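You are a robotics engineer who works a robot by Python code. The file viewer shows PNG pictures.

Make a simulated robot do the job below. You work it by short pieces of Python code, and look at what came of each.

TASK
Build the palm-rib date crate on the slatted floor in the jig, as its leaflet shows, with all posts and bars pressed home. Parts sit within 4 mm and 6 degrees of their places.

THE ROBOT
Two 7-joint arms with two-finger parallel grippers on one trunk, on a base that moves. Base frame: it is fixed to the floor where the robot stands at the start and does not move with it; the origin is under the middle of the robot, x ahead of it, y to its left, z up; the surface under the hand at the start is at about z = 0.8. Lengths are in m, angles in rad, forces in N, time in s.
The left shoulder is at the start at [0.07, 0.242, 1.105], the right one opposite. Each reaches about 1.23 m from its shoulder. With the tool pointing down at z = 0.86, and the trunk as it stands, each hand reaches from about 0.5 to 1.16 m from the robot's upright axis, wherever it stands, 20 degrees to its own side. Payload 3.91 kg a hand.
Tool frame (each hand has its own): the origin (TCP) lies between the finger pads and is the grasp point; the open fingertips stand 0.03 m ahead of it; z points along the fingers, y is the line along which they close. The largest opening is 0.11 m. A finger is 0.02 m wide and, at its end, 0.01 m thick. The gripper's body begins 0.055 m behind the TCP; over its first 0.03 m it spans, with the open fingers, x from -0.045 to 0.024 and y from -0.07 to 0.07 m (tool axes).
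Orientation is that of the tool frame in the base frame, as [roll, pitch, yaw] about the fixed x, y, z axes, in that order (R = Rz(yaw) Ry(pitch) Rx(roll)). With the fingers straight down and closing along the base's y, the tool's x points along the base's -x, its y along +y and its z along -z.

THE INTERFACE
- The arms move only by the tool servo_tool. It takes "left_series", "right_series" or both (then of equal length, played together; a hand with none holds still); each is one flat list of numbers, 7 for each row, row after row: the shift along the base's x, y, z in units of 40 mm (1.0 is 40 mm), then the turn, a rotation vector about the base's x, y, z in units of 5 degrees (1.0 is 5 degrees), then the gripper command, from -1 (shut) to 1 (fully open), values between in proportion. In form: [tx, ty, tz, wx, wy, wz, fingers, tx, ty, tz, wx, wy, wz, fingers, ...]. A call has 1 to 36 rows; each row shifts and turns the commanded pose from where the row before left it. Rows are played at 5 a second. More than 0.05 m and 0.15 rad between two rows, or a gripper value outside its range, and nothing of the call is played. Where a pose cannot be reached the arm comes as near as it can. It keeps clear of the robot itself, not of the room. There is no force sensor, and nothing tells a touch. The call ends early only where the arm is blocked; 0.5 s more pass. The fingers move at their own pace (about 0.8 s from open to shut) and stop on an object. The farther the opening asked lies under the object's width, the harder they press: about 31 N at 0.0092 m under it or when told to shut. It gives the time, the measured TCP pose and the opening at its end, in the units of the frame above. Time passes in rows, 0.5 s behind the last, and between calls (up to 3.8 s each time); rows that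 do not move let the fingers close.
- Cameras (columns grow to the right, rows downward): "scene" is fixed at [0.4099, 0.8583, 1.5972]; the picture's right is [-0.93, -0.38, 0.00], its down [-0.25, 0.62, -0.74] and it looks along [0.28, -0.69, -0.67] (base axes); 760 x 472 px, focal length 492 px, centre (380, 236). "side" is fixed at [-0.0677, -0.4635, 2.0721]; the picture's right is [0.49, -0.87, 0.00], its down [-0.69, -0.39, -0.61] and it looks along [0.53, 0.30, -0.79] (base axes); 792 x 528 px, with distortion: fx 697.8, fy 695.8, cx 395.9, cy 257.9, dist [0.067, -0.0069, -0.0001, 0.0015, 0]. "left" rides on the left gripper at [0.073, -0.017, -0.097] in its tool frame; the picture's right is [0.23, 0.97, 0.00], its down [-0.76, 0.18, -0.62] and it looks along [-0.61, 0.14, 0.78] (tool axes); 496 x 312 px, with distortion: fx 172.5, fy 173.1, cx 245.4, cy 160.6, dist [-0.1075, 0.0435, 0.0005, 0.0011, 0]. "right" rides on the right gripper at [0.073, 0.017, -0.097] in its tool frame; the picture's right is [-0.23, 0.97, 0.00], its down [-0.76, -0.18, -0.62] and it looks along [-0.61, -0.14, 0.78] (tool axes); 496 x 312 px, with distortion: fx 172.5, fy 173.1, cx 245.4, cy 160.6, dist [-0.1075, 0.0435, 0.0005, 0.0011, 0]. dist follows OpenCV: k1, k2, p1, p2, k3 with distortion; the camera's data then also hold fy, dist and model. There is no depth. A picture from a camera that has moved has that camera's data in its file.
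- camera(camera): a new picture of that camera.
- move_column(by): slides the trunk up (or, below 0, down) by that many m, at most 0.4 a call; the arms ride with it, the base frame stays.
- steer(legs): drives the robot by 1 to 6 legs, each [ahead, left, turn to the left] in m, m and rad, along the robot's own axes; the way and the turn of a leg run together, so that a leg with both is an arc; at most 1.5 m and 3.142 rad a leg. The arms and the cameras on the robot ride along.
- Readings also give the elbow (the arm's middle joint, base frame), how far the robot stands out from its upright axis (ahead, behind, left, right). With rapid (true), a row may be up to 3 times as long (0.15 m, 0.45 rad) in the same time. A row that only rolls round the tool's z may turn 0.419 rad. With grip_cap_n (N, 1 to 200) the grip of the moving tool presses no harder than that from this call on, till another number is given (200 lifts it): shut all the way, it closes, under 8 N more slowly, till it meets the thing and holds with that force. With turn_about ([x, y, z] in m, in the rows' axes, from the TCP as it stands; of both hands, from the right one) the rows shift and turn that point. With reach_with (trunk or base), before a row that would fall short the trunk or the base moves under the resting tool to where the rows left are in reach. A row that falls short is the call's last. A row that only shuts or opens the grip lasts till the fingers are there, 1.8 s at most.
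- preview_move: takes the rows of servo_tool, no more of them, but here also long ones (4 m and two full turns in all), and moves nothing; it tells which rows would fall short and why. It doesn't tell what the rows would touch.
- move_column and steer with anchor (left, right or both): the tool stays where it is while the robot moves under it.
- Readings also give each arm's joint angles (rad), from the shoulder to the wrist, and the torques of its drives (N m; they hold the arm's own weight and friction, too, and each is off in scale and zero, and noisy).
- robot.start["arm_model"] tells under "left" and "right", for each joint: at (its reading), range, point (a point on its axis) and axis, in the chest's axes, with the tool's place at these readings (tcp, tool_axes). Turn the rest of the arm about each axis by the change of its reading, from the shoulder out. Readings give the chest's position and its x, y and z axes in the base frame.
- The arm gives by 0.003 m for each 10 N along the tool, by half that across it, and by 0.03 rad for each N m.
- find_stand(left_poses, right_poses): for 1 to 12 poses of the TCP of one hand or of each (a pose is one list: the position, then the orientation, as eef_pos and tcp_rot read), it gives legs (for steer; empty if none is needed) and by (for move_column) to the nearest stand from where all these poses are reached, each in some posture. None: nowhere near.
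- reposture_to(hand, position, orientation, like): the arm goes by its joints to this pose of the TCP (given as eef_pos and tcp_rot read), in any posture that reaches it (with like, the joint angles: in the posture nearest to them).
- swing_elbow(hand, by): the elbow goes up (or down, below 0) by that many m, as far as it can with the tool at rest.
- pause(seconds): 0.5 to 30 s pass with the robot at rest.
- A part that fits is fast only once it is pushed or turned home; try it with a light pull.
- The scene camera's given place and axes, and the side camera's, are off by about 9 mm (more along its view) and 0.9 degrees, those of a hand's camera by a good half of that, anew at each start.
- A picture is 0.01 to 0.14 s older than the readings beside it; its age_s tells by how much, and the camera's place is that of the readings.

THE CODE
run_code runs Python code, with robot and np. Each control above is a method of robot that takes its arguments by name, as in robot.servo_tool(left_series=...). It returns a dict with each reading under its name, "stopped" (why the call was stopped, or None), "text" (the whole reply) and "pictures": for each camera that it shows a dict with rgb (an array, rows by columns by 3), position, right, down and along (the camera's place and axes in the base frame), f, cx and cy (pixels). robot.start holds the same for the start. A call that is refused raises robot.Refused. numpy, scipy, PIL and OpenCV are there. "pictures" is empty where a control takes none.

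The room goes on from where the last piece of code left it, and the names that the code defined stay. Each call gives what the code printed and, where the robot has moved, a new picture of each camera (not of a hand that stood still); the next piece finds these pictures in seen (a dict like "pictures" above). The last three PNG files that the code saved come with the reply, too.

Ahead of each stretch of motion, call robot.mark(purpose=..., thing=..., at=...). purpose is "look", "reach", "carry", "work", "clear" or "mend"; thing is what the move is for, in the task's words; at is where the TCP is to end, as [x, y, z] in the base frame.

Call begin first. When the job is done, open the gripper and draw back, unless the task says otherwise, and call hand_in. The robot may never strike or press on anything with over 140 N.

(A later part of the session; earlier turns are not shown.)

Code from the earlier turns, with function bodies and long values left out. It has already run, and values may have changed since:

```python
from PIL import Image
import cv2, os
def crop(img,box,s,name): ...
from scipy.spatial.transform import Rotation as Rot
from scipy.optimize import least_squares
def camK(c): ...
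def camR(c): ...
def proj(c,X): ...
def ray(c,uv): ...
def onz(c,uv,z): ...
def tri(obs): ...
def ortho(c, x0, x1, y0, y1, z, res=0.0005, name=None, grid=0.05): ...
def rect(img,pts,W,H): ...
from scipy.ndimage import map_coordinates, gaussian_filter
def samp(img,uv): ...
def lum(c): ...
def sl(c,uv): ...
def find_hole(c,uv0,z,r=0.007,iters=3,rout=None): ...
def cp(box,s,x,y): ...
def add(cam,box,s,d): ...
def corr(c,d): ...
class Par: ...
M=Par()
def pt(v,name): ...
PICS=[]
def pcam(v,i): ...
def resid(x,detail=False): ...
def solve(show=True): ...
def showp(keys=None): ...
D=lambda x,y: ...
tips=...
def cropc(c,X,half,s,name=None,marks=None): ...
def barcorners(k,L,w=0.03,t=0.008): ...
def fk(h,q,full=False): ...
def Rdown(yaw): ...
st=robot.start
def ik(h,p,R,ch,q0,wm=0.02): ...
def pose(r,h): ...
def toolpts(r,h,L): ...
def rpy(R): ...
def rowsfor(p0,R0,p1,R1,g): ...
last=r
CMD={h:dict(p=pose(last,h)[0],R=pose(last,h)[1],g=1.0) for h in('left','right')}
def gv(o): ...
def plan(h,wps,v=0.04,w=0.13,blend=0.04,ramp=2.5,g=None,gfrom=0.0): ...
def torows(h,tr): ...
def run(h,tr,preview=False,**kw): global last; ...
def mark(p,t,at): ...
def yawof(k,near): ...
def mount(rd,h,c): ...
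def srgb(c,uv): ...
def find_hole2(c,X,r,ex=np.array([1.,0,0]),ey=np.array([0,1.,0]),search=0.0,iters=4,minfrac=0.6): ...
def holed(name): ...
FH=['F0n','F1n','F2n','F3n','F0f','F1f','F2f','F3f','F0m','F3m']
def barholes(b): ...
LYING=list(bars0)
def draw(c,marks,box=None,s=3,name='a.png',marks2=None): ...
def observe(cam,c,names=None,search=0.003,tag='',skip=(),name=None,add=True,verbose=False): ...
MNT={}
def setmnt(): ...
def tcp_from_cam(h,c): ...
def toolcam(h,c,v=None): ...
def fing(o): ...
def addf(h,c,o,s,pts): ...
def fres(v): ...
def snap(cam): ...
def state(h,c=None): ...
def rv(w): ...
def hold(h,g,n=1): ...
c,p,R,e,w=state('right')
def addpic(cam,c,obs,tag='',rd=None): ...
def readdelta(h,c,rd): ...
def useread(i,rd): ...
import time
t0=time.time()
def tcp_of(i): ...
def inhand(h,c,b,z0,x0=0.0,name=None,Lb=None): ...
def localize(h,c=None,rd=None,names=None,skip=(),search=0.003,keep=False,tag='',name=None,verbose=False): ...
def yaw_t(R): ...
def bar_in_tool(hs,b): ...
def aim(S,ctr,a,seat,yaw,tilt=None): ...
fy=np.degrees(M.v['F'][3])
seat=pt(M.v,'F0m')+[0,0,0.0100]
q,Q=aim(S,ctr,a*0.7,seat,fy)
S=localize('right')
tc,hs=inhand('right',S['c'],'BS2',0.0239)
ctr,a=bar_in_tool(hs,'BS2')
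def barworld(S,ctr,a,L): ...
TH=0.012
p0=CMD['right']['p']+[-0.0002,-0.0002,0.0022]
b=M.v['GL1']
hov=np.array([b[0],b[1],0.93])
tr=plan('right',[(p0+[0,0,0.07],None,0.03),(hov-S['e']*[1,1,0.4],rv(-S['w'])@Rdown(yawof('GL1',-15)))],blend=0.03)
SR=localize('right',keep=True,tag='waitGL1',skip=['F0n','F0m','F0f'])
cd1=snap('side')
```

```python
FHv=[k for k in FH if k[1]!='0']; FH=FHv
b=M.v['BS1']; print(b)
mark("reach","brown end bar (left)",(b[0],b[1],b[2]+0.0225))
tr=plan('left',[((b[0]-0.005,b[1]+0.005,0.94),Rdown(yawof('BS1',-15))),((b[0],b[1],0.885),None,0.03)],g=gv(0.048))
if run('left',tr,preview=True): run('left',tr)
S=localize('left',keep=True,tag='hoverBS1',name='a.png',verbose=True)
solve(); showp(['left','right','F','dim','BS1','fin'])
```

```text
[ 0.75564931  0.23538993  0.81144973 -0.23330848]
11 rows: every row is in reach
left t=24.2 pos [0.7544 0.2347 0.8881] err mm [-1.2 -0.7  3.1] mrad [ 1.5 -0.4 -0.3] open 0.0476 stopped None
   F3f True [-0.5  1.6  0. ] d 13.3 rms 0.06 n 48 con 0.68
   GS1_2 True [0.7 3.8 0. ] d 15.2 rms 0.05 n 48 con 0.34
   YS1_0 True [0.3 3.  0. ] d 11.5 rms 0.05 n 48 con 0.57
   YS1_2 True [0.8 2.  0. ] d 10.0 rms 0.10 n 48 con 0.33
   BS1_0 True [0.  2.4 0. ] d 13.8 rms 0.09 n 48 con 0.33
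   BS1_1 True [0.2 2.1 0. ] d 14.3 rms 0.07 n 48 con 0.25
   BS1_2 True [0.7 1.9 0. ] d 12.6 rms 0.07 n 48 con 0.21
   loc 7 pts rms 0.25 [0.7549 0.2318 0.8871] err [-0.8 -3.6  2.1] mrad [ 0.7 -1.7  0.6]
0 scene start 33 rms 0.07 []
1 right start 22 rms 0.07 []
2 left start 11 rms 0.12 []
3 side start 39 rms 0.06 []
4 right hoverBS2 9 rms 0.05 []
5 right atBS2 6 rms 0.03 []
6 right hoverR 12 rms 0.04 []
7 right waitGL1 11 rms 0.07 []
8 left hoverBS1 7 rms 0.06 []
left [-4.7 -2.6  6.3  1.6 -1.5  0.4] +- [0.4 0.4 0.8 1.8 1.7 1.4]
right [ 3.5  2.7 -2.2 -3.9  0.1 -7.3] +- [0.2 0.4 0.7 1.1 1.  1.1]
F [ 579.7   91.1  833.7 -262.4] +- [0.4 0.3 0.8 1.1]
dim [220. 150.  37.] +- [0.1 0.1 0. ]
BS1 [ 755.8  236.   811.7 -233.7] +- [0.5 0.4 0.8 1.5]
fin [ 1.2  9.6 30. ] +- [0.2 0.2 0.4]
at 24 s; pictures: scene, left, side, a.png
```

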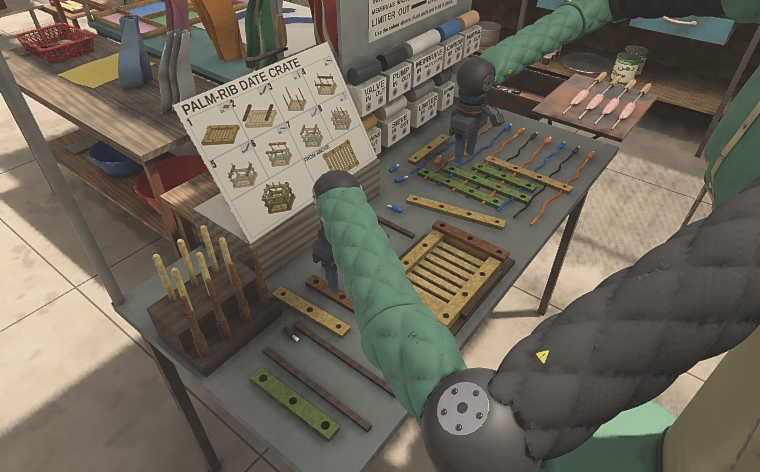

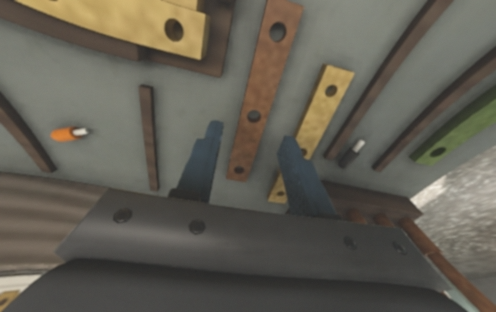

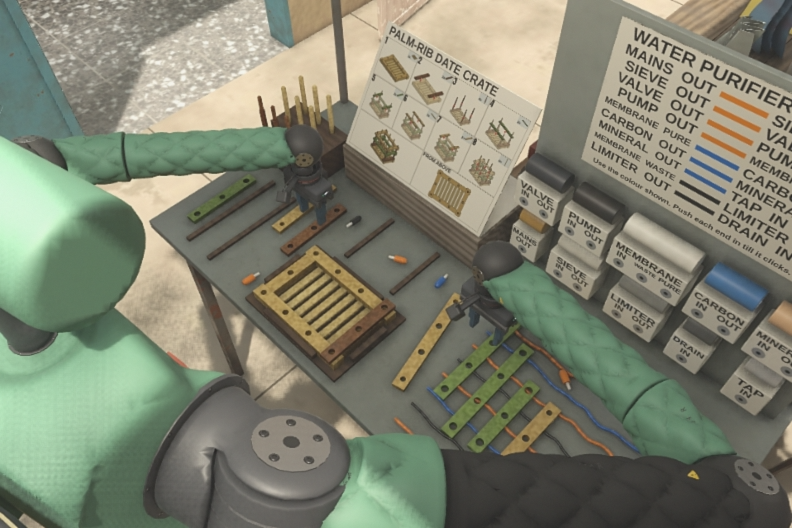

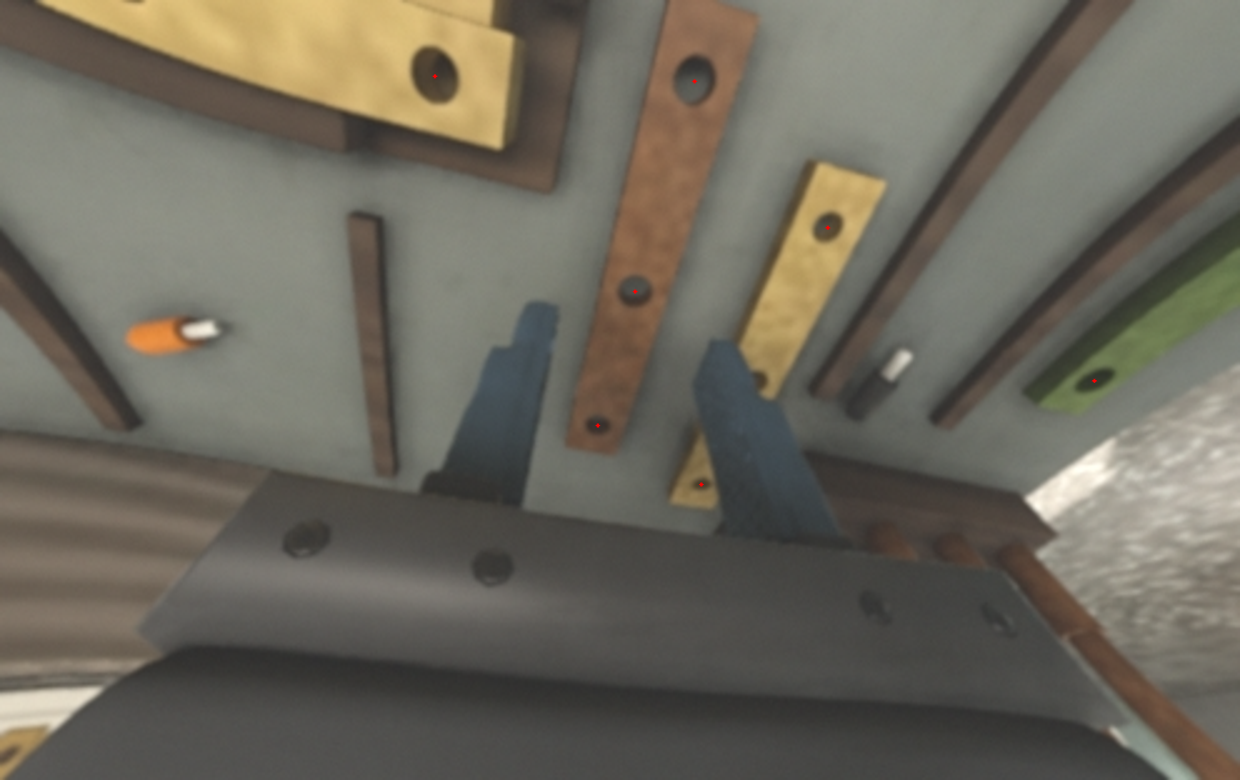

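```python
PS=np.array([.0008]*3+[.0018]*3)
for k in list(M.pr):
    if k[0]=='n': M.pr[k]=(M.pr[k][0],PS)
def useread(i,rd):
    d=readdelta(PICS[i]['cam'],PICS[i]['c'],rd); PICS[i]['rd']=d
    M.pr['n%d'%i]=(d/2,PS)
def localize(h,c=None,rd=None,names=None,skip=(),search=0.003,keep=False,tag='',name=None,verbose=False):
    c=c or snap(h); rd=rd or last
    d=readdelta(h,c,rd)/2
    obs=observe(h,corr(c,d),names=names,skip=skip,search=search,add=False,name=name,verbose=verbose)
    for it in range(3):
        ks=list(obs)
        if not ks: n=d; rms=0; break
        X=np.array([pt(M.v,k) for k in ks]); U=np.array([obs[k][:2] for k in ks])
        f=lambda n:np.r_[((proj(corr(c,M.v[h]+n),X)-U)/0.12).ravel(),(n-d)/PS]
        s=least_squares(f,d,loss='soft_l1',f_scale=2,x_scale=0.001); n=s.x
        er=np.linalg.norm(s.fun[:-6].reshape(-1,2),axis=1)*0.12; rms=np.sqrt((er**2).mean())
        bad=[k for k,a in zip(ks,er) if a>0.7]
        if not bad: break
        print('   dropped',bad,np.round(er[er>0.7],1))
        for k in bad: obs.pop(k)
    p,R=tcp_from_cam(h,corr(c,n))
    e=p-CMD[h]['p']; w=Rot.from_matrix(R@CMD[h]['R'].T).as_rotvec()
    print('   loc',len(obs),'pts rms %.2f'%rms,np.round(p,4),'err',np.round(e*1000,1),'mrad',np.round(w*1000,1),'vs read',np.round((pose(rd,h)[0]-p)*1000,1),'vs cam',np.round((tcp_from_cam(h,c)[0]-p)*1000,1))
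    if keep: addpic(h,c,obs,tag,rd)
    return dict(c=c,p=p,R=R,e=e,w=w,cc=corr(c,M.v[h]+n),obs=obs)
solve(False); showp(['left','right','F','BS1'])
S=localize('left',S['c'])
b=M.v['BS1']; tgt=np.array([b[0],b[1],b[2]+0.0215])
run('left',plan('left',[(tgt-S['e'],rv(-S['w'])@Rdown(yawof('BS1',-15)))],v=0.018))
S=localize('left',keep=True,tag='atBS1'); print('to target',np.round((S['p']-tgt)*1000,1))
zg=S['p'][2]-b[2]
assert np.abs(S['p']-tgt).max()<0.003
run('left',hold('left',-1.0))
fy=np.degrees(M.v['F'][3]); seat=pt(M.v,'F3m')+[0,0,TH]
mark("carry","brown end bar (left) onto the floor",seat+[0,0,zg])
p0=CMD['left']['p']
tr=plan('left',[(p0+[0,0,0.06],None,0.025),(seat+[0,0,0.05]-S['e'],rv(-S['w'])@Rdown(fy)),(seat+[0,0,zg+0.008]-S['e'],None,0.015)],blend=0.025)
run('left',tr); LYING.remove('BS1')
S=localize('left',keep=True,tag='hoverL',skip=['F3n','F3m','F3f'],name='a.png')
tc,hs=inhand('left',S['c'],'BS1',zg); ctr,a=bar_in_tool(hs,'BS1'); print(zg,ctr,a)
```

```text
left [-4.8 -2.6  6.3  1.8 -1.3  0.9] +- [0.4 0.5 0.9 2.  1.9 1.6]
right [ 3.5  2.6 -2.  -3.8 -0.2 -6.9] +- [0.2 0.4 0.9 1.2 1.2 1.3]
F [ 579.8   91.1  833.5 -262.8] +- [0.5 0.4 0.9 1.4]
BS1 [ 755.9  236.   811.5 -233.7] +- [0.6 0.5 1.  1.7]
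   loc 7 pts rms 0.08 [0.7549 0.2324 0.8875] err [-0.8 -3.   2.5] mrad [ 0.7 -1.  -0.1] vs read [-0.5  2.3  0.6] vs cam [-0.1  0.5  1.1]
left t=25.8 pos [0.7542 0.2375 0.8336] err mm [-2.5 -1.5  3.1] mrad [2.8 0.6 0.1] open 0.0476 stopped None
   loc 4 pts rms 0.04 [0.7547 0.2372 0.8338] err [-1.9 -1.8  3.3] mrad [ 1.5 -1.1  0.4] vs read [-0.5  0.3 -0.2] vs cam [ 0.4  0.1 -0.9]
to target [-1.1  1.2  0.8]
left t=26.8 pos [0.755  0.2382 0.8329] err mm [-1.7 -0.8  2.4] mrad [ 2.3 -1.4  0.1] open 0.0272 stopped None
left t=29.3 pos [0.6089 0.1993 0.8755] err mm [-1.4  0.2  3. ] mrad [1.2 0.  3.6] open 0.0272 stopped None
   loc 6 pts rms 0.05 [0.6093 0.1982 0.8754] err [-1.  -0.9  2.9] mrad [4.4 0.4 3.2] vs read [-0.4  1.1  0.1] vs cam [-0.4  1.4  2.3]
   inhand BS1_0 (array([73.97,  0.29, 22.34]), 'd 13.8 rms 0.38 n 46 con 0.33')
   inhand BS1_1 (array([-1.2 ,  0.13, 22.34]), 'd 14.2 rms 0.16 n 44 con 0.10')
0.022344056842406257 [-0.00110379  0.00013029  0.02234406] 0.002177155593986593
at 29 s; pictures: scene, left, side, a.png
```

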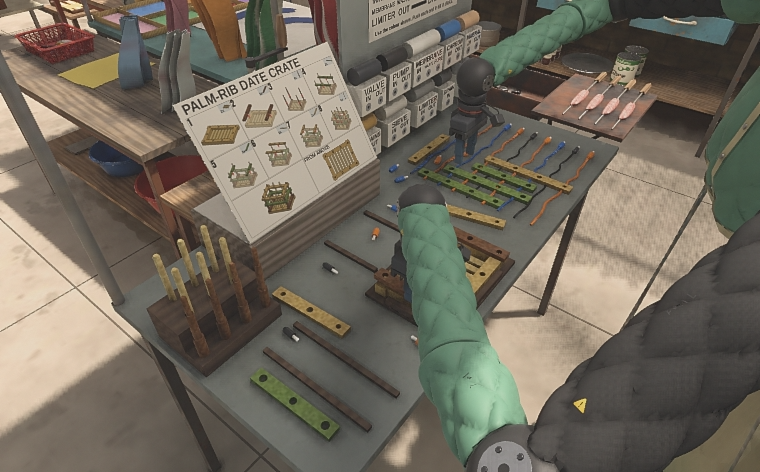

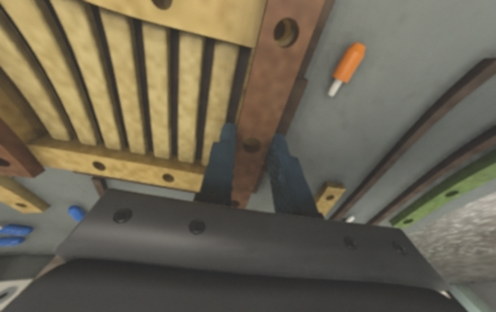

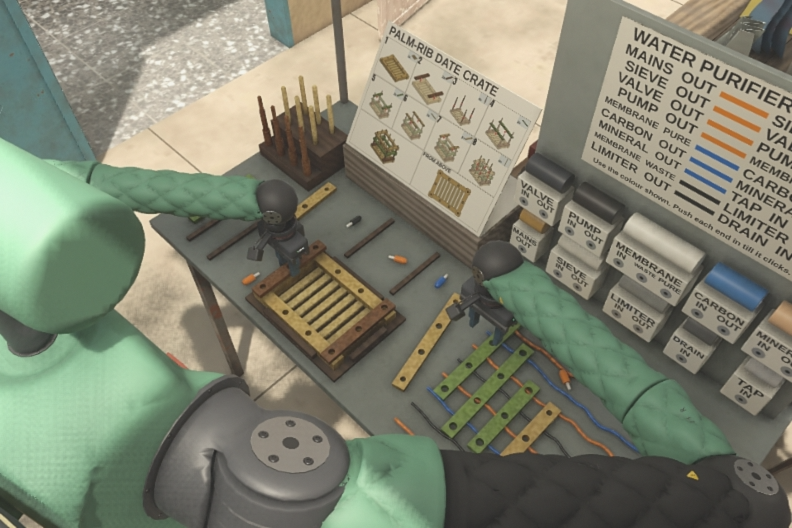

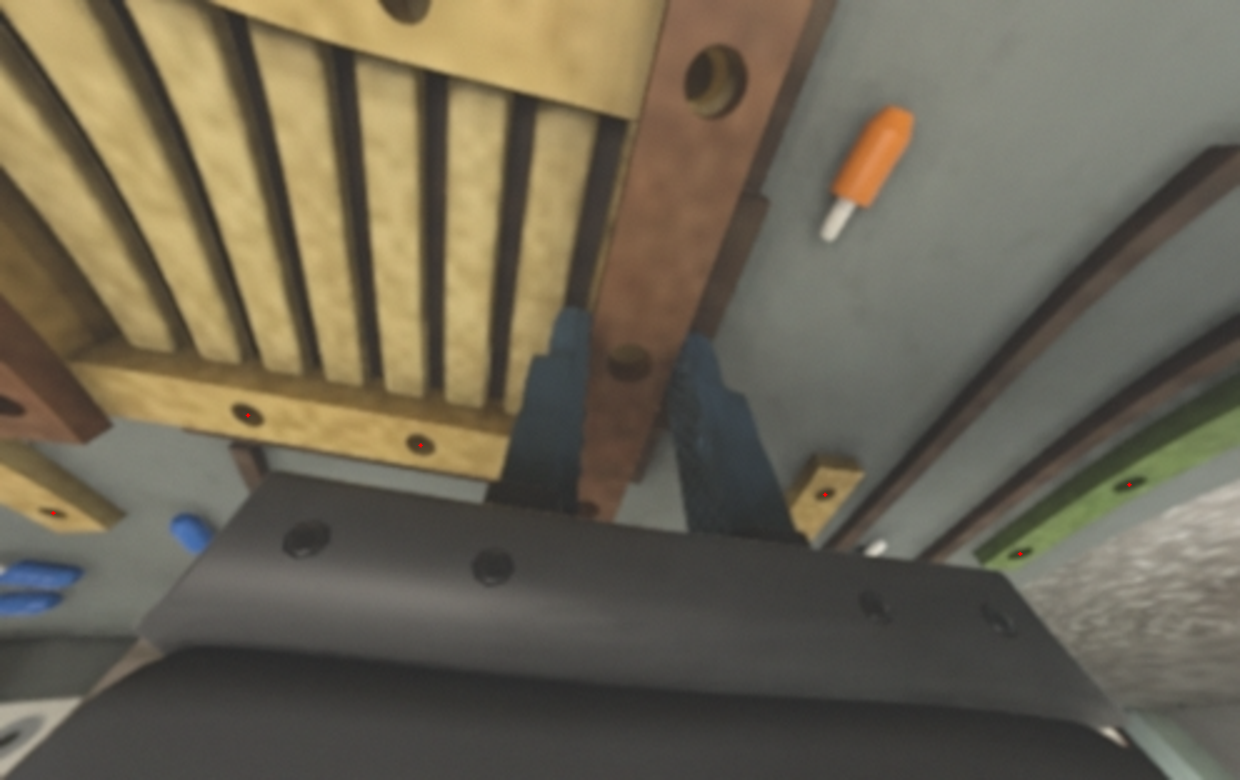

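```python
solve(False); showp(['left','F'])
S=localize('left',S['c'],skip=['F3n','F3m','F3f'])
tc,hs=inhand('left',S['c'],'BS1',zg); ctr,a=bar_in_tool(hs,'BS1')
fy=np.degrees(M.v['F'][3]); seat=pt(M.v,'F3m')+[0,0,TH]
q,Q=aim(S,ctr,a*0.7,seat,fy); print('shift',np.round((q-CMD['left']['p'])*1000,1))
run('left',plan('left',[(q+[0,0,0.004],Q),(q,None)],v=0.004,blend=0.002,ramp=1))
S=localize('left',skip=['F3n','F3m','F3f']); tc,hs=inhand('left',S['c'],'BS1',zg); ctr,a=bar_in_tool(hs,'BS1')
for X,k in zip(barworld(S,ctr,a,0.15),['F3n','F3m','F3f']): print(k,np.round((X-pt(M.v,k))*1000,2))
def checkholes(lst,cams,r):
    for X,k in lst:
        for nm,cc in cams:
            hh=find_hole2(cc,X,r,search=0.002)
            if hh is not None and hh['rms']<0.3: print('  ',k,nm,np.round((hh['X']-X)[:2]*1000,2),'d %.1f rms %.2f n %d'%(hh['r']*2000,hh['rms'],hh['n']))
def fixed(): return [(n,corr(snap(n),M.v[n])) for n in('side','scene')]
checkholes([(pt(M.v,k)+[0,0,TH],k) for k in('F3n','F3m','F3f')],fixed(),0.0068)
```

```text
left [-5.  -2.6  6.4  1.8  0.2  1.4] +- [0.3 0.4 0.8 1.6 1.5 1.4]
F [ 579.7   91.3  833.5 -262.6] +- [0.4 0.4 0.9 1.3]
   loc 6 pts rms 0.03 [0.6092 0.1986 0.8755] err [-1.1 -0.6  3. ] mrad [3.  0.2 2.6] vs read [-0.3  0.7 -0. ] vs cam [-0.3  1.   2.2]
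   inhand BS1_0 (array([73.95,  0.18, 22.34]), 'd 13.8 rms 0.38 n 46 con 0.33')
   inhand BS1_1 (array([-1.21,  0.05, 22.34]), 'd 14.2 rms 0.16 n 44 con 0.10')
shift [-2.  -0.8 -7.6]
left t=30.3 pos [0.6072 0.1974 0.8683] err mm [-1.1 -0.9  3.4] mrad [2.7 1.3 4.5] open 0.0272 stopped None
   loc 6 pts rms 0.07 [0.6073 0.1976 0.8688] err [-0.9 -0.7  4. ] mrad [4.7 0.3 3.9] vs read [-0.1 -0.2 -0.5] vs cam [-0.2 -0.7 -0.3]
   inhand BS1_0 (array([73.96,  0.16, 22.34]), 'd 13.8 rms 0.15 n 48 con 0.31')
   inhand BS1_1 (array([-1.15,  0.05, 22.34]), 'd 14.2 rms 0.17 n 44 con 0.11')
F3n [ 0.07 -0.17 13.  ]
F3m [ 0.1  -0.1  12.95]
F3f [ 0.14 -0.04 12.91]
   F3n side [0.31 0.  ] d 12.7 rms 0.10 n 48
   F3f side [0.79 0.06] d 12.7 rms 0.09 n 48
   F3f scene [ 0.6  -1.42] d 12.8 rms 0.10 n 48
at 30 s; pictures: scene, left, side
```

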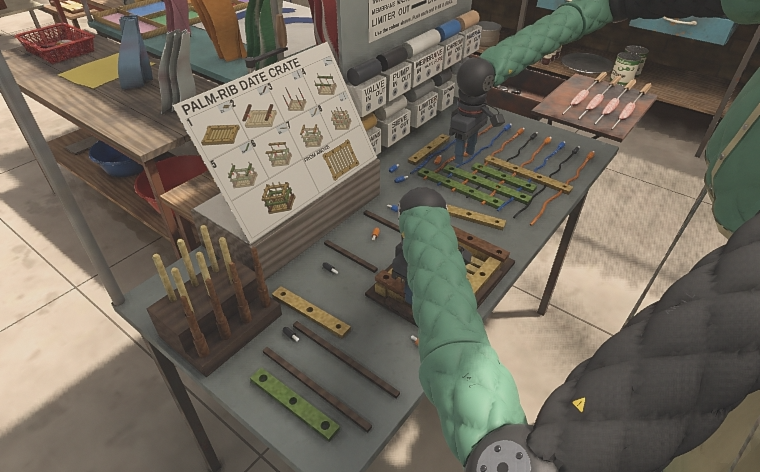

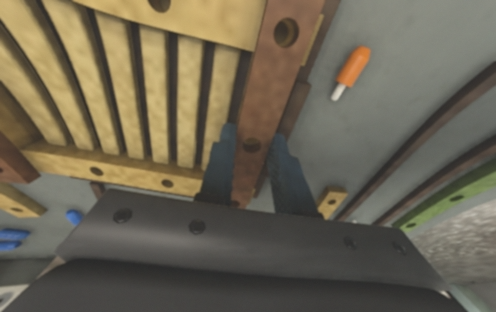

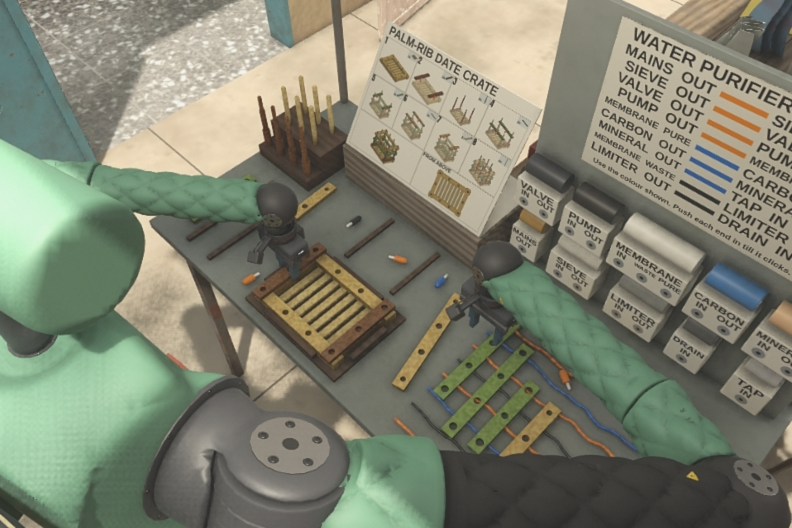

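```python
FX=dict(fixed())
def avgpic(cam,n=4):
    cs_=[snap(cam) for _ in range(n)]; c=cs_[0]; c['rgb']=np.clip(np.mean([a['rgb'].astype(float) for a in cs_],0)+.5,0,255).astype(np.uint8); return c
FX={n:corr(avgpic(n),M.v[n]) for n in('side','scene')}
cs,cd=FX['scene'],FX['side']
TIP={}
for k,(a_,b_) in tips.items():
    if len(k)==2: TIP[k]=tri([(cs,a_),(cd,b_)])[0]; print(k,np.round(TIP[k],4))
def vview(c,X,z0,z1,half=0.02,res=0.0002,axis=None):
    d=np.array([X[0]-c['position'][0],X[1]-c['position'][1],0]); d/=np.linalg.norm(d); n=np.array([d[1],-d[0],0])
    zs=np.arange(z1,z0,-res); ss=np.arange(-half,half,res)
    Q=np.array([X[0],X[1],0])+ss[None,:,None]*n+zs[:,None,None]*np.array([0,0,1.])
    uv=proj(c,Q.reshape(-1,3)).reshape(len(zs),len(ss),2).astype(np.float32)
    im=np.ascontiguousarray(cv2.remap(c['rgb'],uv[...,0],uv[...,1],cv2.INTER_CUBIC))
    im=np.clip((im/255.)**0.7*255,0,255).astype(np.uint8)
    for z in np.arange(np.ceil(z0*100)/100,z1,0.01):
        r=int((z1-z)/res); cv2.line(im,(0,r),(8,r),(255,255,255),1); cv2.putText(im,'%.2f'%z,(9,r+4),0,0.35,(255,255,255),1)
    cv2.line(im,(len(ss)//2,0),(len(ss)//2,15),(255,0,0),1)
    return im
Image.fromarray(np.hstack([vview(cs,TIP[k],0.80,1.02) for k in('P0','P1','P2','P3','R3','R5')])).save('a.png')
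Image.fromarray(np.hstack([vview(cd,TIP[k],0.80,1.02) for k in('P0','P1','P2','P3','R3','R5')])).save('b.png')
```

```text
P0 [0.9174 0.4785 0.9881]
P1 [0.9043 0.4304 0.9886]
P2 [0.8915 0.3822 0.9883]
P3 [0.8786 0.3331 0.9874]
R0 [0.9634 0.44   0.9974]
R1 [0.9502 0.3919 0.9982]
R2 [0.9378 0.3433 0.9978]
R3 [1.0171 0.4259 0.9972]
R4 [1.0044 0.3778 0.997 ]
R5 [0.9908 0.3291 0.9972]
at 30 s; pictures: a.png, b.png
```

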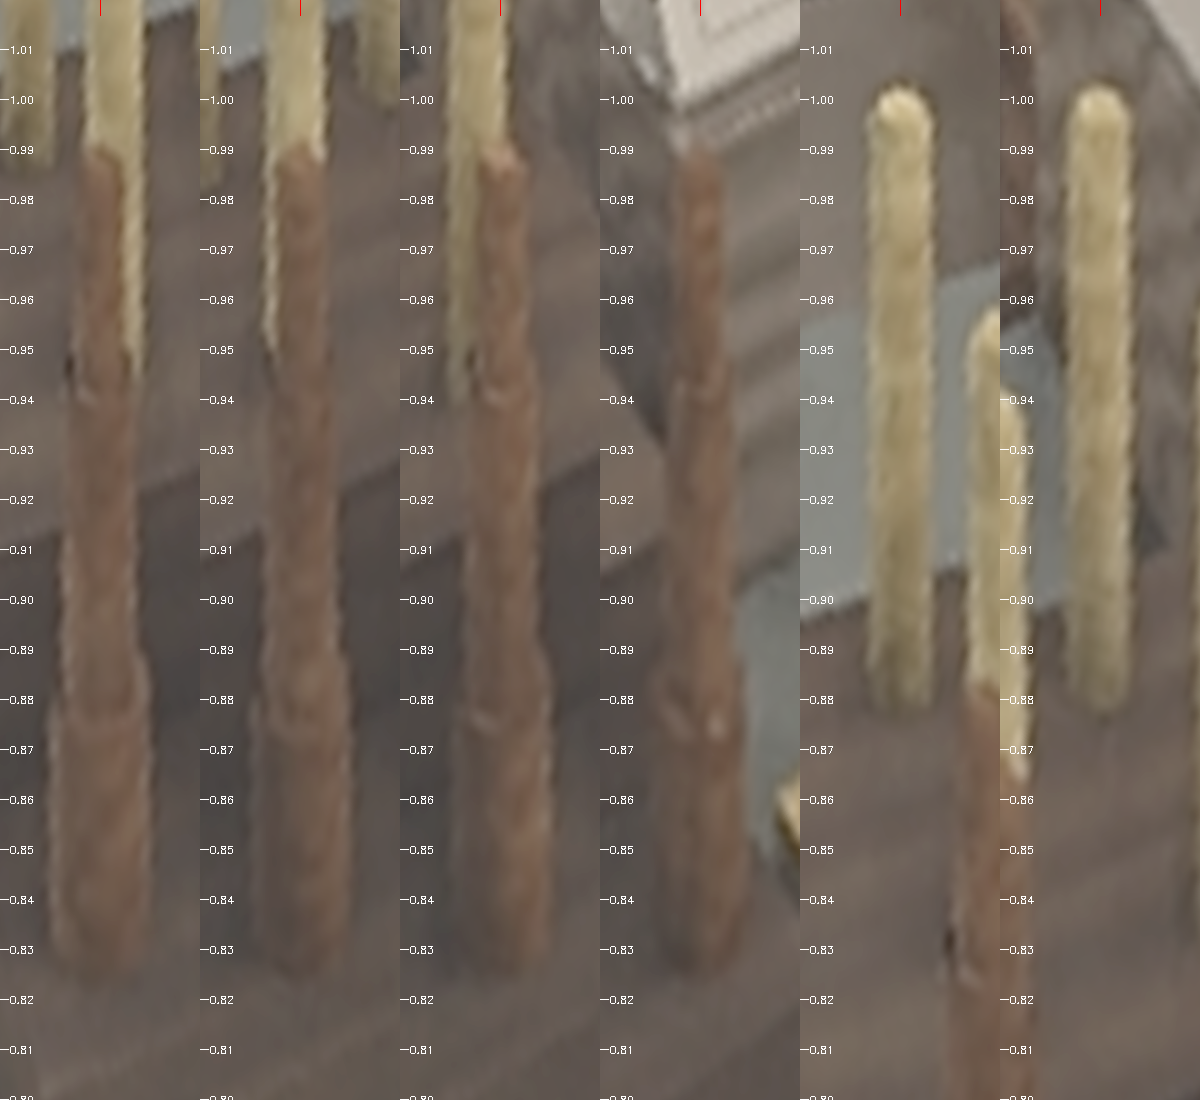

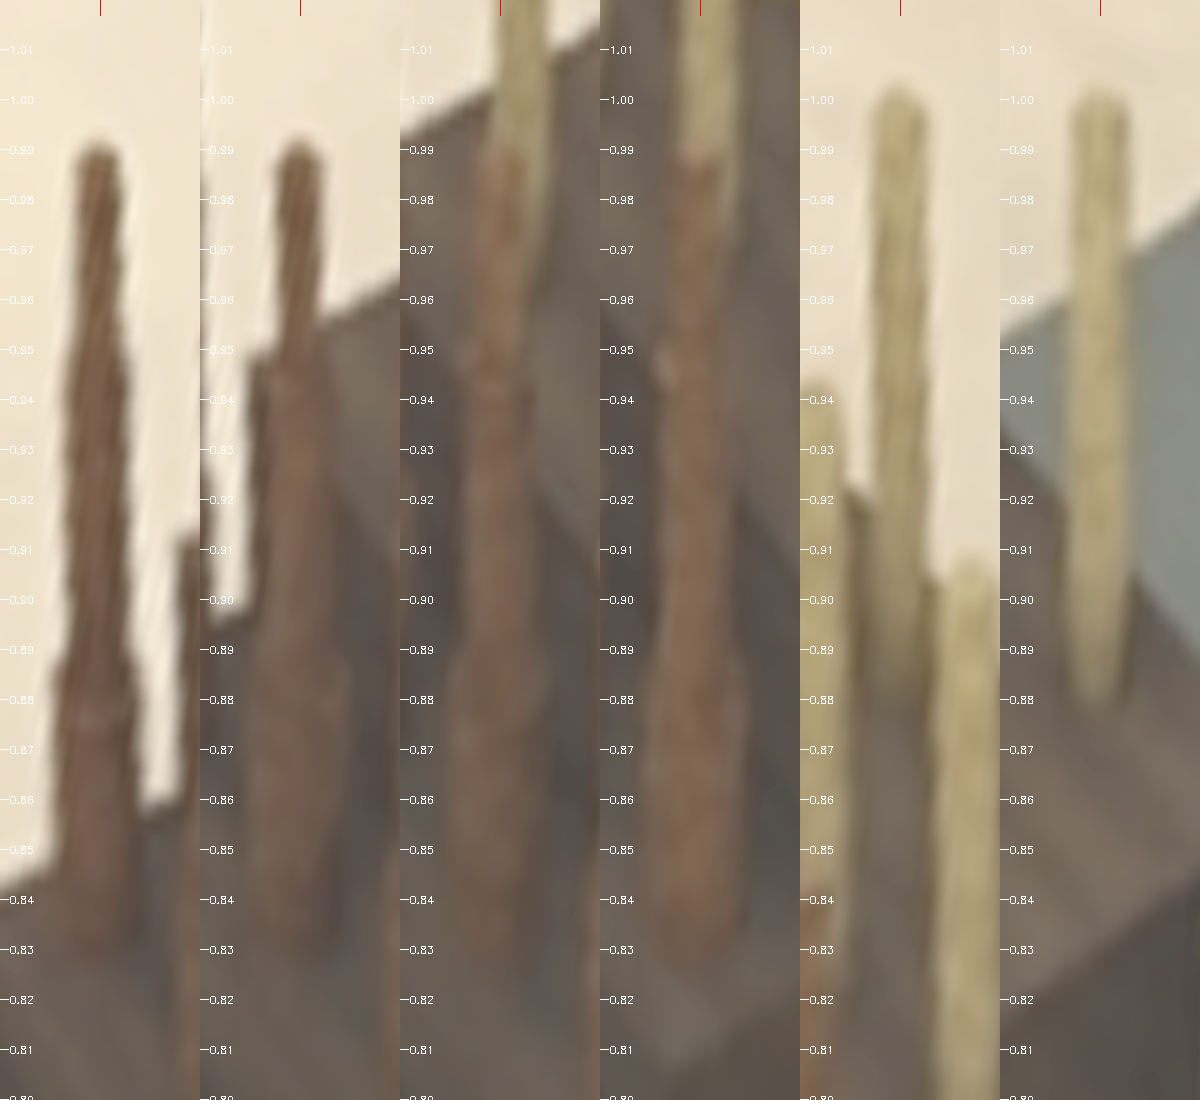

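```python
p0=CMD['left']['p']+[0,0,-0.0004]
T=TIP['P3']
mark("clear","brown end bar (left)",p0+[0,0,0.08])
run('left',[(p0,CMD['left']['R'],-1.0),(p0,CMD['left']['R'],gv(0.042))])
mark("reach","corner post 1",(T[0],T[1],0.9775))
eL=np.array([-0.001,-0.0012,0.003])
tr=plan('left',[(p0+[0,0,0.08],None,0.03),(np.array([T[0]-0.05,T[1]-0.025,1.05]),Rdown(-15)),(np.array([T[0],T[1],1.04])-eL,None,0.025)],blend=0.035)
if run('left',tr,preview=True): run('left',tr)
FH=['F1n','F2n','F1f','F2f']
S=localize('left',keep=True,tag='hoverP3')
checkholes([(pt(M.v,k)+[0,0,TH],k) for k in('F3n','F3m','F3f','F0n','F0m','F0f')],fixed(),0.0068)
pp=np.array([[TIP[k][0],TIP[k][1],z] for k in('P3','P2','P1','P0') for z in(0.99,0.945,0.882,0.833)]+[[TIP[k][0],TIP[k][1],z] for k in('R0','R1','R2') for z in(1.001,0.883)])
draw(S['cc'],proj(S['cc'],pp),(130,0,430,240),4.5,'a.png')
```

```text
left t=30.9 pos [0.6073 0.1974 0.8667] err mm [-1.  -0.9  2.2] mrad [2.7 1.3 4.5] open 0.0425 stopped None
14 rows: every row is in reach
left t=34.1 pos [0.8773 0.333  1.0393] err mm [-2.3 -1.3  2.3] mrad [0.2 3.1 2.2] open 0.0425 stopped None
   loc 2 pts rms 0.05 [0.8779 0.3334 1.0402] err [-1.7 -0.9  3.2] mrad [1.2 2.4 0.8] vs read [-0.6 -0.4 -0.9] vs cam [ 0.7 -0.3 -0.8]
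   F3n side [-0.45 -0.82] d 12.8 rms 0.06 n 48
   F3m side [-0.27 -0.68] d 13.7 rms 0.07 n 48
   F3m scene [-0.31 -0.6 ] d 13.9 rms 0.16 n 48
   F3f side [-0.16 -0.57] d 12.8 rms 0.06 n 48
   F0n side [ 0.13 -0.31] d 13.4 rms 0.08 n 48
   F0n scene [ 0.35 -0.33] d 12.5 rms 0.21 n 48
   F0m side [ 0.14 -0.2 ] d 14.0 rms 0.12 n 48
   F0m scene [ 0.29 -0.18] d 13.7 rms 0.08 n 48
   F0f side [-0.06 -0.21] d 13.5 rms 0.21 n 48
   F0f scene [0.37 0.33] d 12.6 rms 0.10 n 48
at 34 s; pictures: scene, left, side, a.png
```

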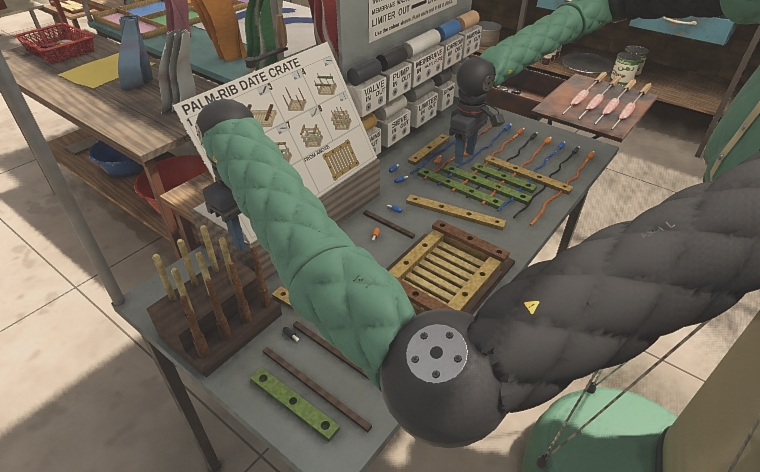

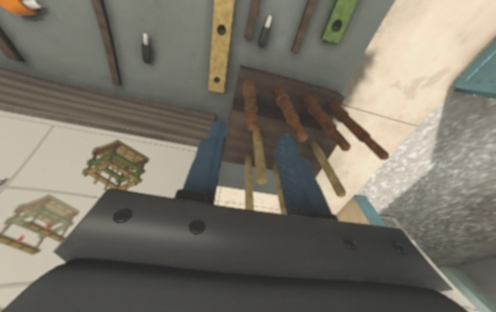

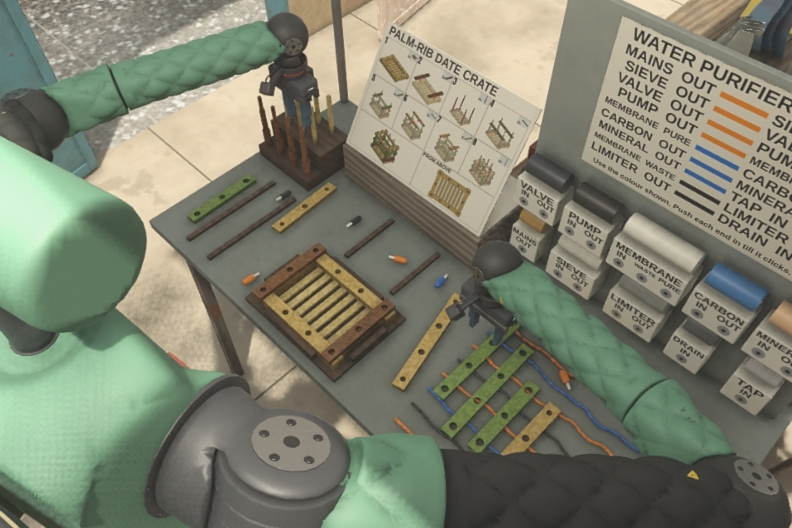

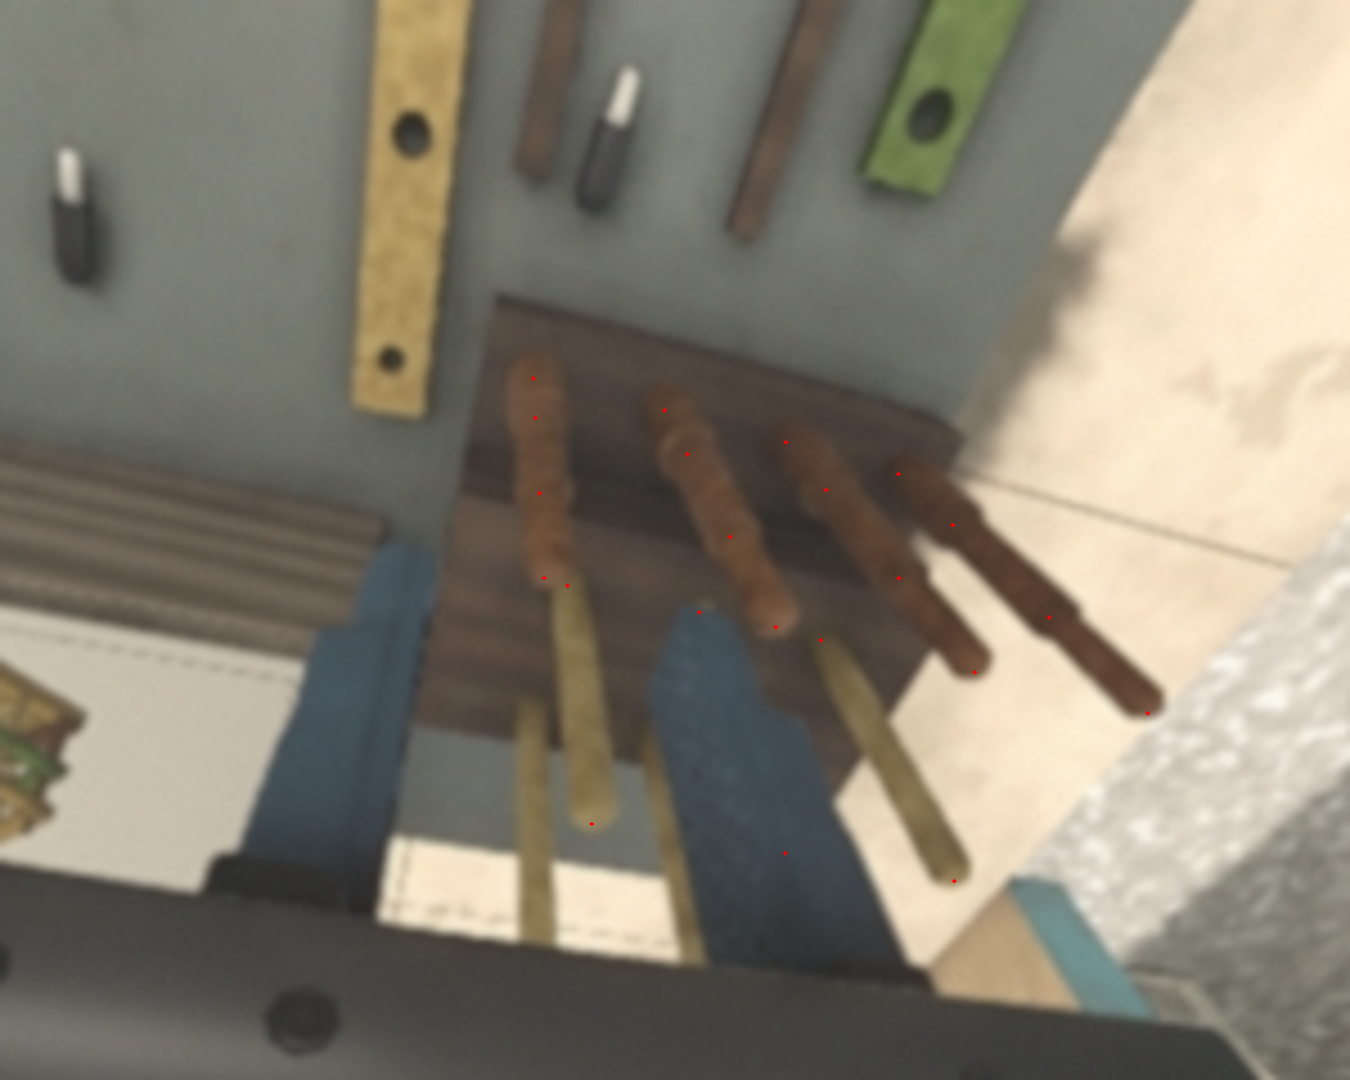

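```python
from scipy.optimize import minimize
POST=[(0.005,0.040,0.005),(0.049,0.104,0.007),(0.112,0.152,0.010)]   # (from tip, to, radius)
ROD=[(0.007,0.11,0.006)]
def edge_map(c,top,dn,prof,span=0.005,step=0.00015,ds=0.002):
    """gradient strength of both outline edges against sideways shift, for each level"""
    top=np.array(top,float); dn=np.array(dn,float)/np.linalg.norm(dn)
    vd=top+dn*0.07-c['position']; n=np.cross(dn,vd); n/=np.linalg.norm(n)
    ss=np.concatenate([np.arange(a,b+1e-9,ds) for a,b,r in prof]); rr=np.concatenate([np.full(len(np.arange(a,b+1e-9,ds)),r) for a,b,r in prof])
    d=np.arange(-span,span+1e-9,step); out=[]
    dist=np.linalg.norm(top+dn*ss[:,None]-c['position'],axis=1); h=0.8*dist/c['f']
    for sg in(-1,1):
        X=top+dn*ss[:,None,None]+n*(sg*rr[:,None,None]+d[None,:,None])
        a=srgb(c,proj(c,(X+n*h[:,None,None]).reshape(-1,3))); b=srgb(c,proj(c,(X-n*h[:,None,None]).reshape(-1,3)))
        G=(np.sqrt(np.clip(a,1e-3,1))-np.sqrt(np.clip(b,1e-3,1))).reshape(len(ss),len(d),3)
        chroma=G-G.mean(2,keepdims=True)
        g=np.sqrt((G.mean(2)**2)*1.0+4*(chroma**2).sum(2))
        out.append(g/(g.max(1,keepdims=True)+0.02))
    return ss,d,out,n
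def fit_lat(c,top,dn,prof,span=0.004,tilt=True,maxtilt=0.003):
    ss,d,(A,B),n=edge_map(c,top,dn,prof,span+maxtilt+0.002)
    s0,s1=ss.min(),ss.max(); t=(ss-s0)/(s1-s0)-0.5; best=(-1,)
    idx=np.arange(len(ss))[None,:]; d0s=np.arange(-span,span,0.00005)
    for tl in(np.arange(-maxtilt,maxtilt+1e-9,0.0002) if tilt else [0]):
        for dr in np.arange(-0.0009,0.0006,0.0003):
            off=d0s[:,None]+tl*t[None,:]
            sc=map_coordinates(A,[idx+0*off,(off-dr-d[0])/(d[1]-d[0])],order=1).mean(1)+map_coordinates(B,[idx+0*off,(off+dr-d[0])/(d[1]-d[0])],order=1).mean(1)
            j=sc.argmax()
            if sc[j]>best[0]: best=(sc[j],d0s[j],tl,dr)
    sc,d0,tl,dr=best
    return dict(n=n,d=d0,slope=tl/(s1-s0),sm=(s0+s1)/2,score=sc/2,dr=dr)
def latp(nm,f): print('   %s n'%nm,np.round(f['n'],2),'d %.2f mm at %.0f slope %.1f mrad score %.2f dr %.1f'%(f['d']*1000,f['sm']*1000,f['slope']*1000,f['score'],f['dr']*1000))
AX={}
for k in('P3','P2','P1','P0','R0','R1','R2','R3','R4','R5'):
    top=np.array([TIP[k][0],TIP[k][1],0.990 if k[0]=='P' else 1.002]); print(k); A=[];B=[]
    for nm,cc in(('scene',FX['scene']),('side',FX['side']),('hand',S['cc'])):
        if nm=='hand' and k not in('P3','P2','P1','P0','R2','R0'): continue
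        f=fit_lat(cc,top,[0,0,-1],POST if k[0]=='P' else ROD,span=0.003); latp(nm,f); A.append(f['n'][:2]);B.append(f['d'])
    dx=np.linalg.lstsq(np.array(A),np.array(B),rcond=None)[0]; AX[k]=top+np.r_[dx,0]; print('   ->',np.round(AX[k],4))
```

```text
P3
   scene n [-0.74 -0.67 -0.  ] d -0.10 mm at 79 slope 1.4 mrad score 0.71 dr -0.6
   side n [ 0.65 -0.76  0.  ] d -1.25 mm at 79 slope -2.7 mrad score 0.78 dr -0.3
   hand n [ 0.04 -1.    0.  ] d -0.95 mm at 79 slope 8.2 mrad score 0.72 dr 0.3
   -> [0.8779 0.3341 0.99  ]
P2
   scene n [-0.7  -0.71 -0.  ] d 0.20 mm at 79 slope -1.4 mrad score 0.72 dr -0.0
   side n [ 0.66 -0.75  0.  ] d -0.50 mm at 79 slope -2.7 mrad score 0.73 dr -0.3
   hand n [ 0.51 -0.86  0.  ] d -0.55 mm at 79 slope 5.4 mrad score 0.71 dr 0.3
   -> [0.8909 0.3825 0.99  ]
P1
   scene n [-0.65 -0.76 -0.  ] d 0.20 mm at 79 slope -4.1 mrad score 0.76 dr -0.0
   side n [ 0.68 -0.73  0.  ] d -0.25 mm at 79 slope -1.4 mrad score 0.63 dr -0.6
   hand n [ 0.71 -0.7   0.  ] d -0.90 mm at 79 slope -4.1 mrad score 0.71 dr -0.3
   -> [0.9037 0.4307 0.99  ]
P0
   scene n [-0.6 -0.8 -0. ] d -0.20 mm at 79 slope 0.0 mrad score 0.76 dr 0.3
   side n [ 0.69 -0.72  0.  ] d -0.55 mm at 79 slope -1.4 mrad score 0.88 dr -0.9
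   hand n [ 0.8  -0.61  0.  ] d -0.95 mm at 79 slope 0.0 mrad score 0.82 dr -0.6
   -> [0.9169 0.479  0.99  ]
R0
   scene n [-0.6 -0.8 -0. ] d -0.65 mm at 58 slope -2.0 mrad score 0.76 dr 0.3
   side n [ 0.66 -0.75  0.  ] d -0.10 mm at 58 slope -9.8 mrad score 0.83 dr -0.3
   hand n [ 0.57 -0.82  0.  ] d -0.50 mm at 58 slope 0.0 mrad score 0.82 dr -0.3
   -> [0.9637 0.4406 1.002 ]
R1
   scene n [-0.65 -0.76 -0.  ] d -0.60 mm at 58 slope -3.9 mrad score 0.84 dr 0.3
   side n [ 0.65 -0.76  0.  ] d 0.25 mm at 58 slope 0.0 mrad score 0.83 dr -0.0
   -> [0.9508 0.3921 1.002 ]
R2
   scene n [-0.7  -0.72 -0.  ] d -0.35 mm at 58 slope 0.0 mrad score 0.75 dr 0.3
   side n [ 0.63 -0.78  0.  ] d -0.70 mm at 58 slope 2.0 mrad score 0.86 dr -0.3
   hand n [ 0.1 -1.   0. ] d -0.60 mm at 58 slope 7.8 mrad score 0.81 dr 0.3
   -> [0.9376 0.344  1.002 ]
R3
   scene n [-0.58 -0.82 -0.  ] d 0.10 mm at 58 slope 0.0 mrad score 0.84 dr -0.0
   side n [ 0.64 -0.77  0.  ] d 0.10 mm at 58 slope 9.8 mrad score 0.83 dr -0.3
   -> [1.0171 0.4258 1.002 ]
R4
   scene n [-0.63 -0.78 -0.  ] d 0.35 mm at 58 slope 2.0 mrad score 0.86 dr -0.0
   side n [ 0.62 -0.78  0.  ] d -0.15 mm at 58 slope 3.9 mrad score 0.84 dr -0.3
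   -> [1.004  0.3776 1.002 ]
R5
   scene n [-0.67 -0.74 -0.  ] d -0.40 mm at 58 slope -2.0 mrad score 0.83 dr 0.3
   side n [ 0.6 -0.8  0. ] d -0.40 mm at 58 slope -9.8 mrad score 0.86 dr -0.3
   -> [0.9908 0.3296 1.002 ]
at 34 s; pictures: none, as the robot has not moved
```

```python
T=AX['P3']; tgt=np.array([T[0],T[1],0.9785])
run('left',plan('left',[(tgt-S['e'],rv(-S['w'])@Rdown(-15))],v=0.02,g=gv(0.03)))
S=localize('left'); print('to target',np.round((S['p']-tgt)*1000,1))
f=fit_lat(S['cc'],T,[0,0,-1],POST); latp('hand',f)
print('post in tool',np.round(S['R'].T@(T-S['p'])*1000,1))
draw(S['cc'],proj(S['cc'],pp),(130,0,430,240),4.5,'a.png')
Sg=S
```

```text
left t=35.6 pos [0.878  0.3331 0.9754] err mm [-1.5 -1.8  0.1] mrad [6.3 0.  4. ] open 0.0303 stopped None
   loc 3 pts rms 0.09 [0.8779 0.3344 0.9783] err [-1.6 -0.6  3. ] mrad [7.1 0.1 2.8] vs read [ 0.1 -1.3 -2.9] vs cam [ 0.4 -0.7 -0.6]
to target [ 0.1  0.3 -0.2]
   hand n [ 0.04 -1.    0.  ] d -0.05 mm at 79 slope 4.1 mrad score 0.63 dr -0.0
post in tool [ -0.   -0.3 -11.7]
at 36 s; pictures: scene, left, side, a.png
```

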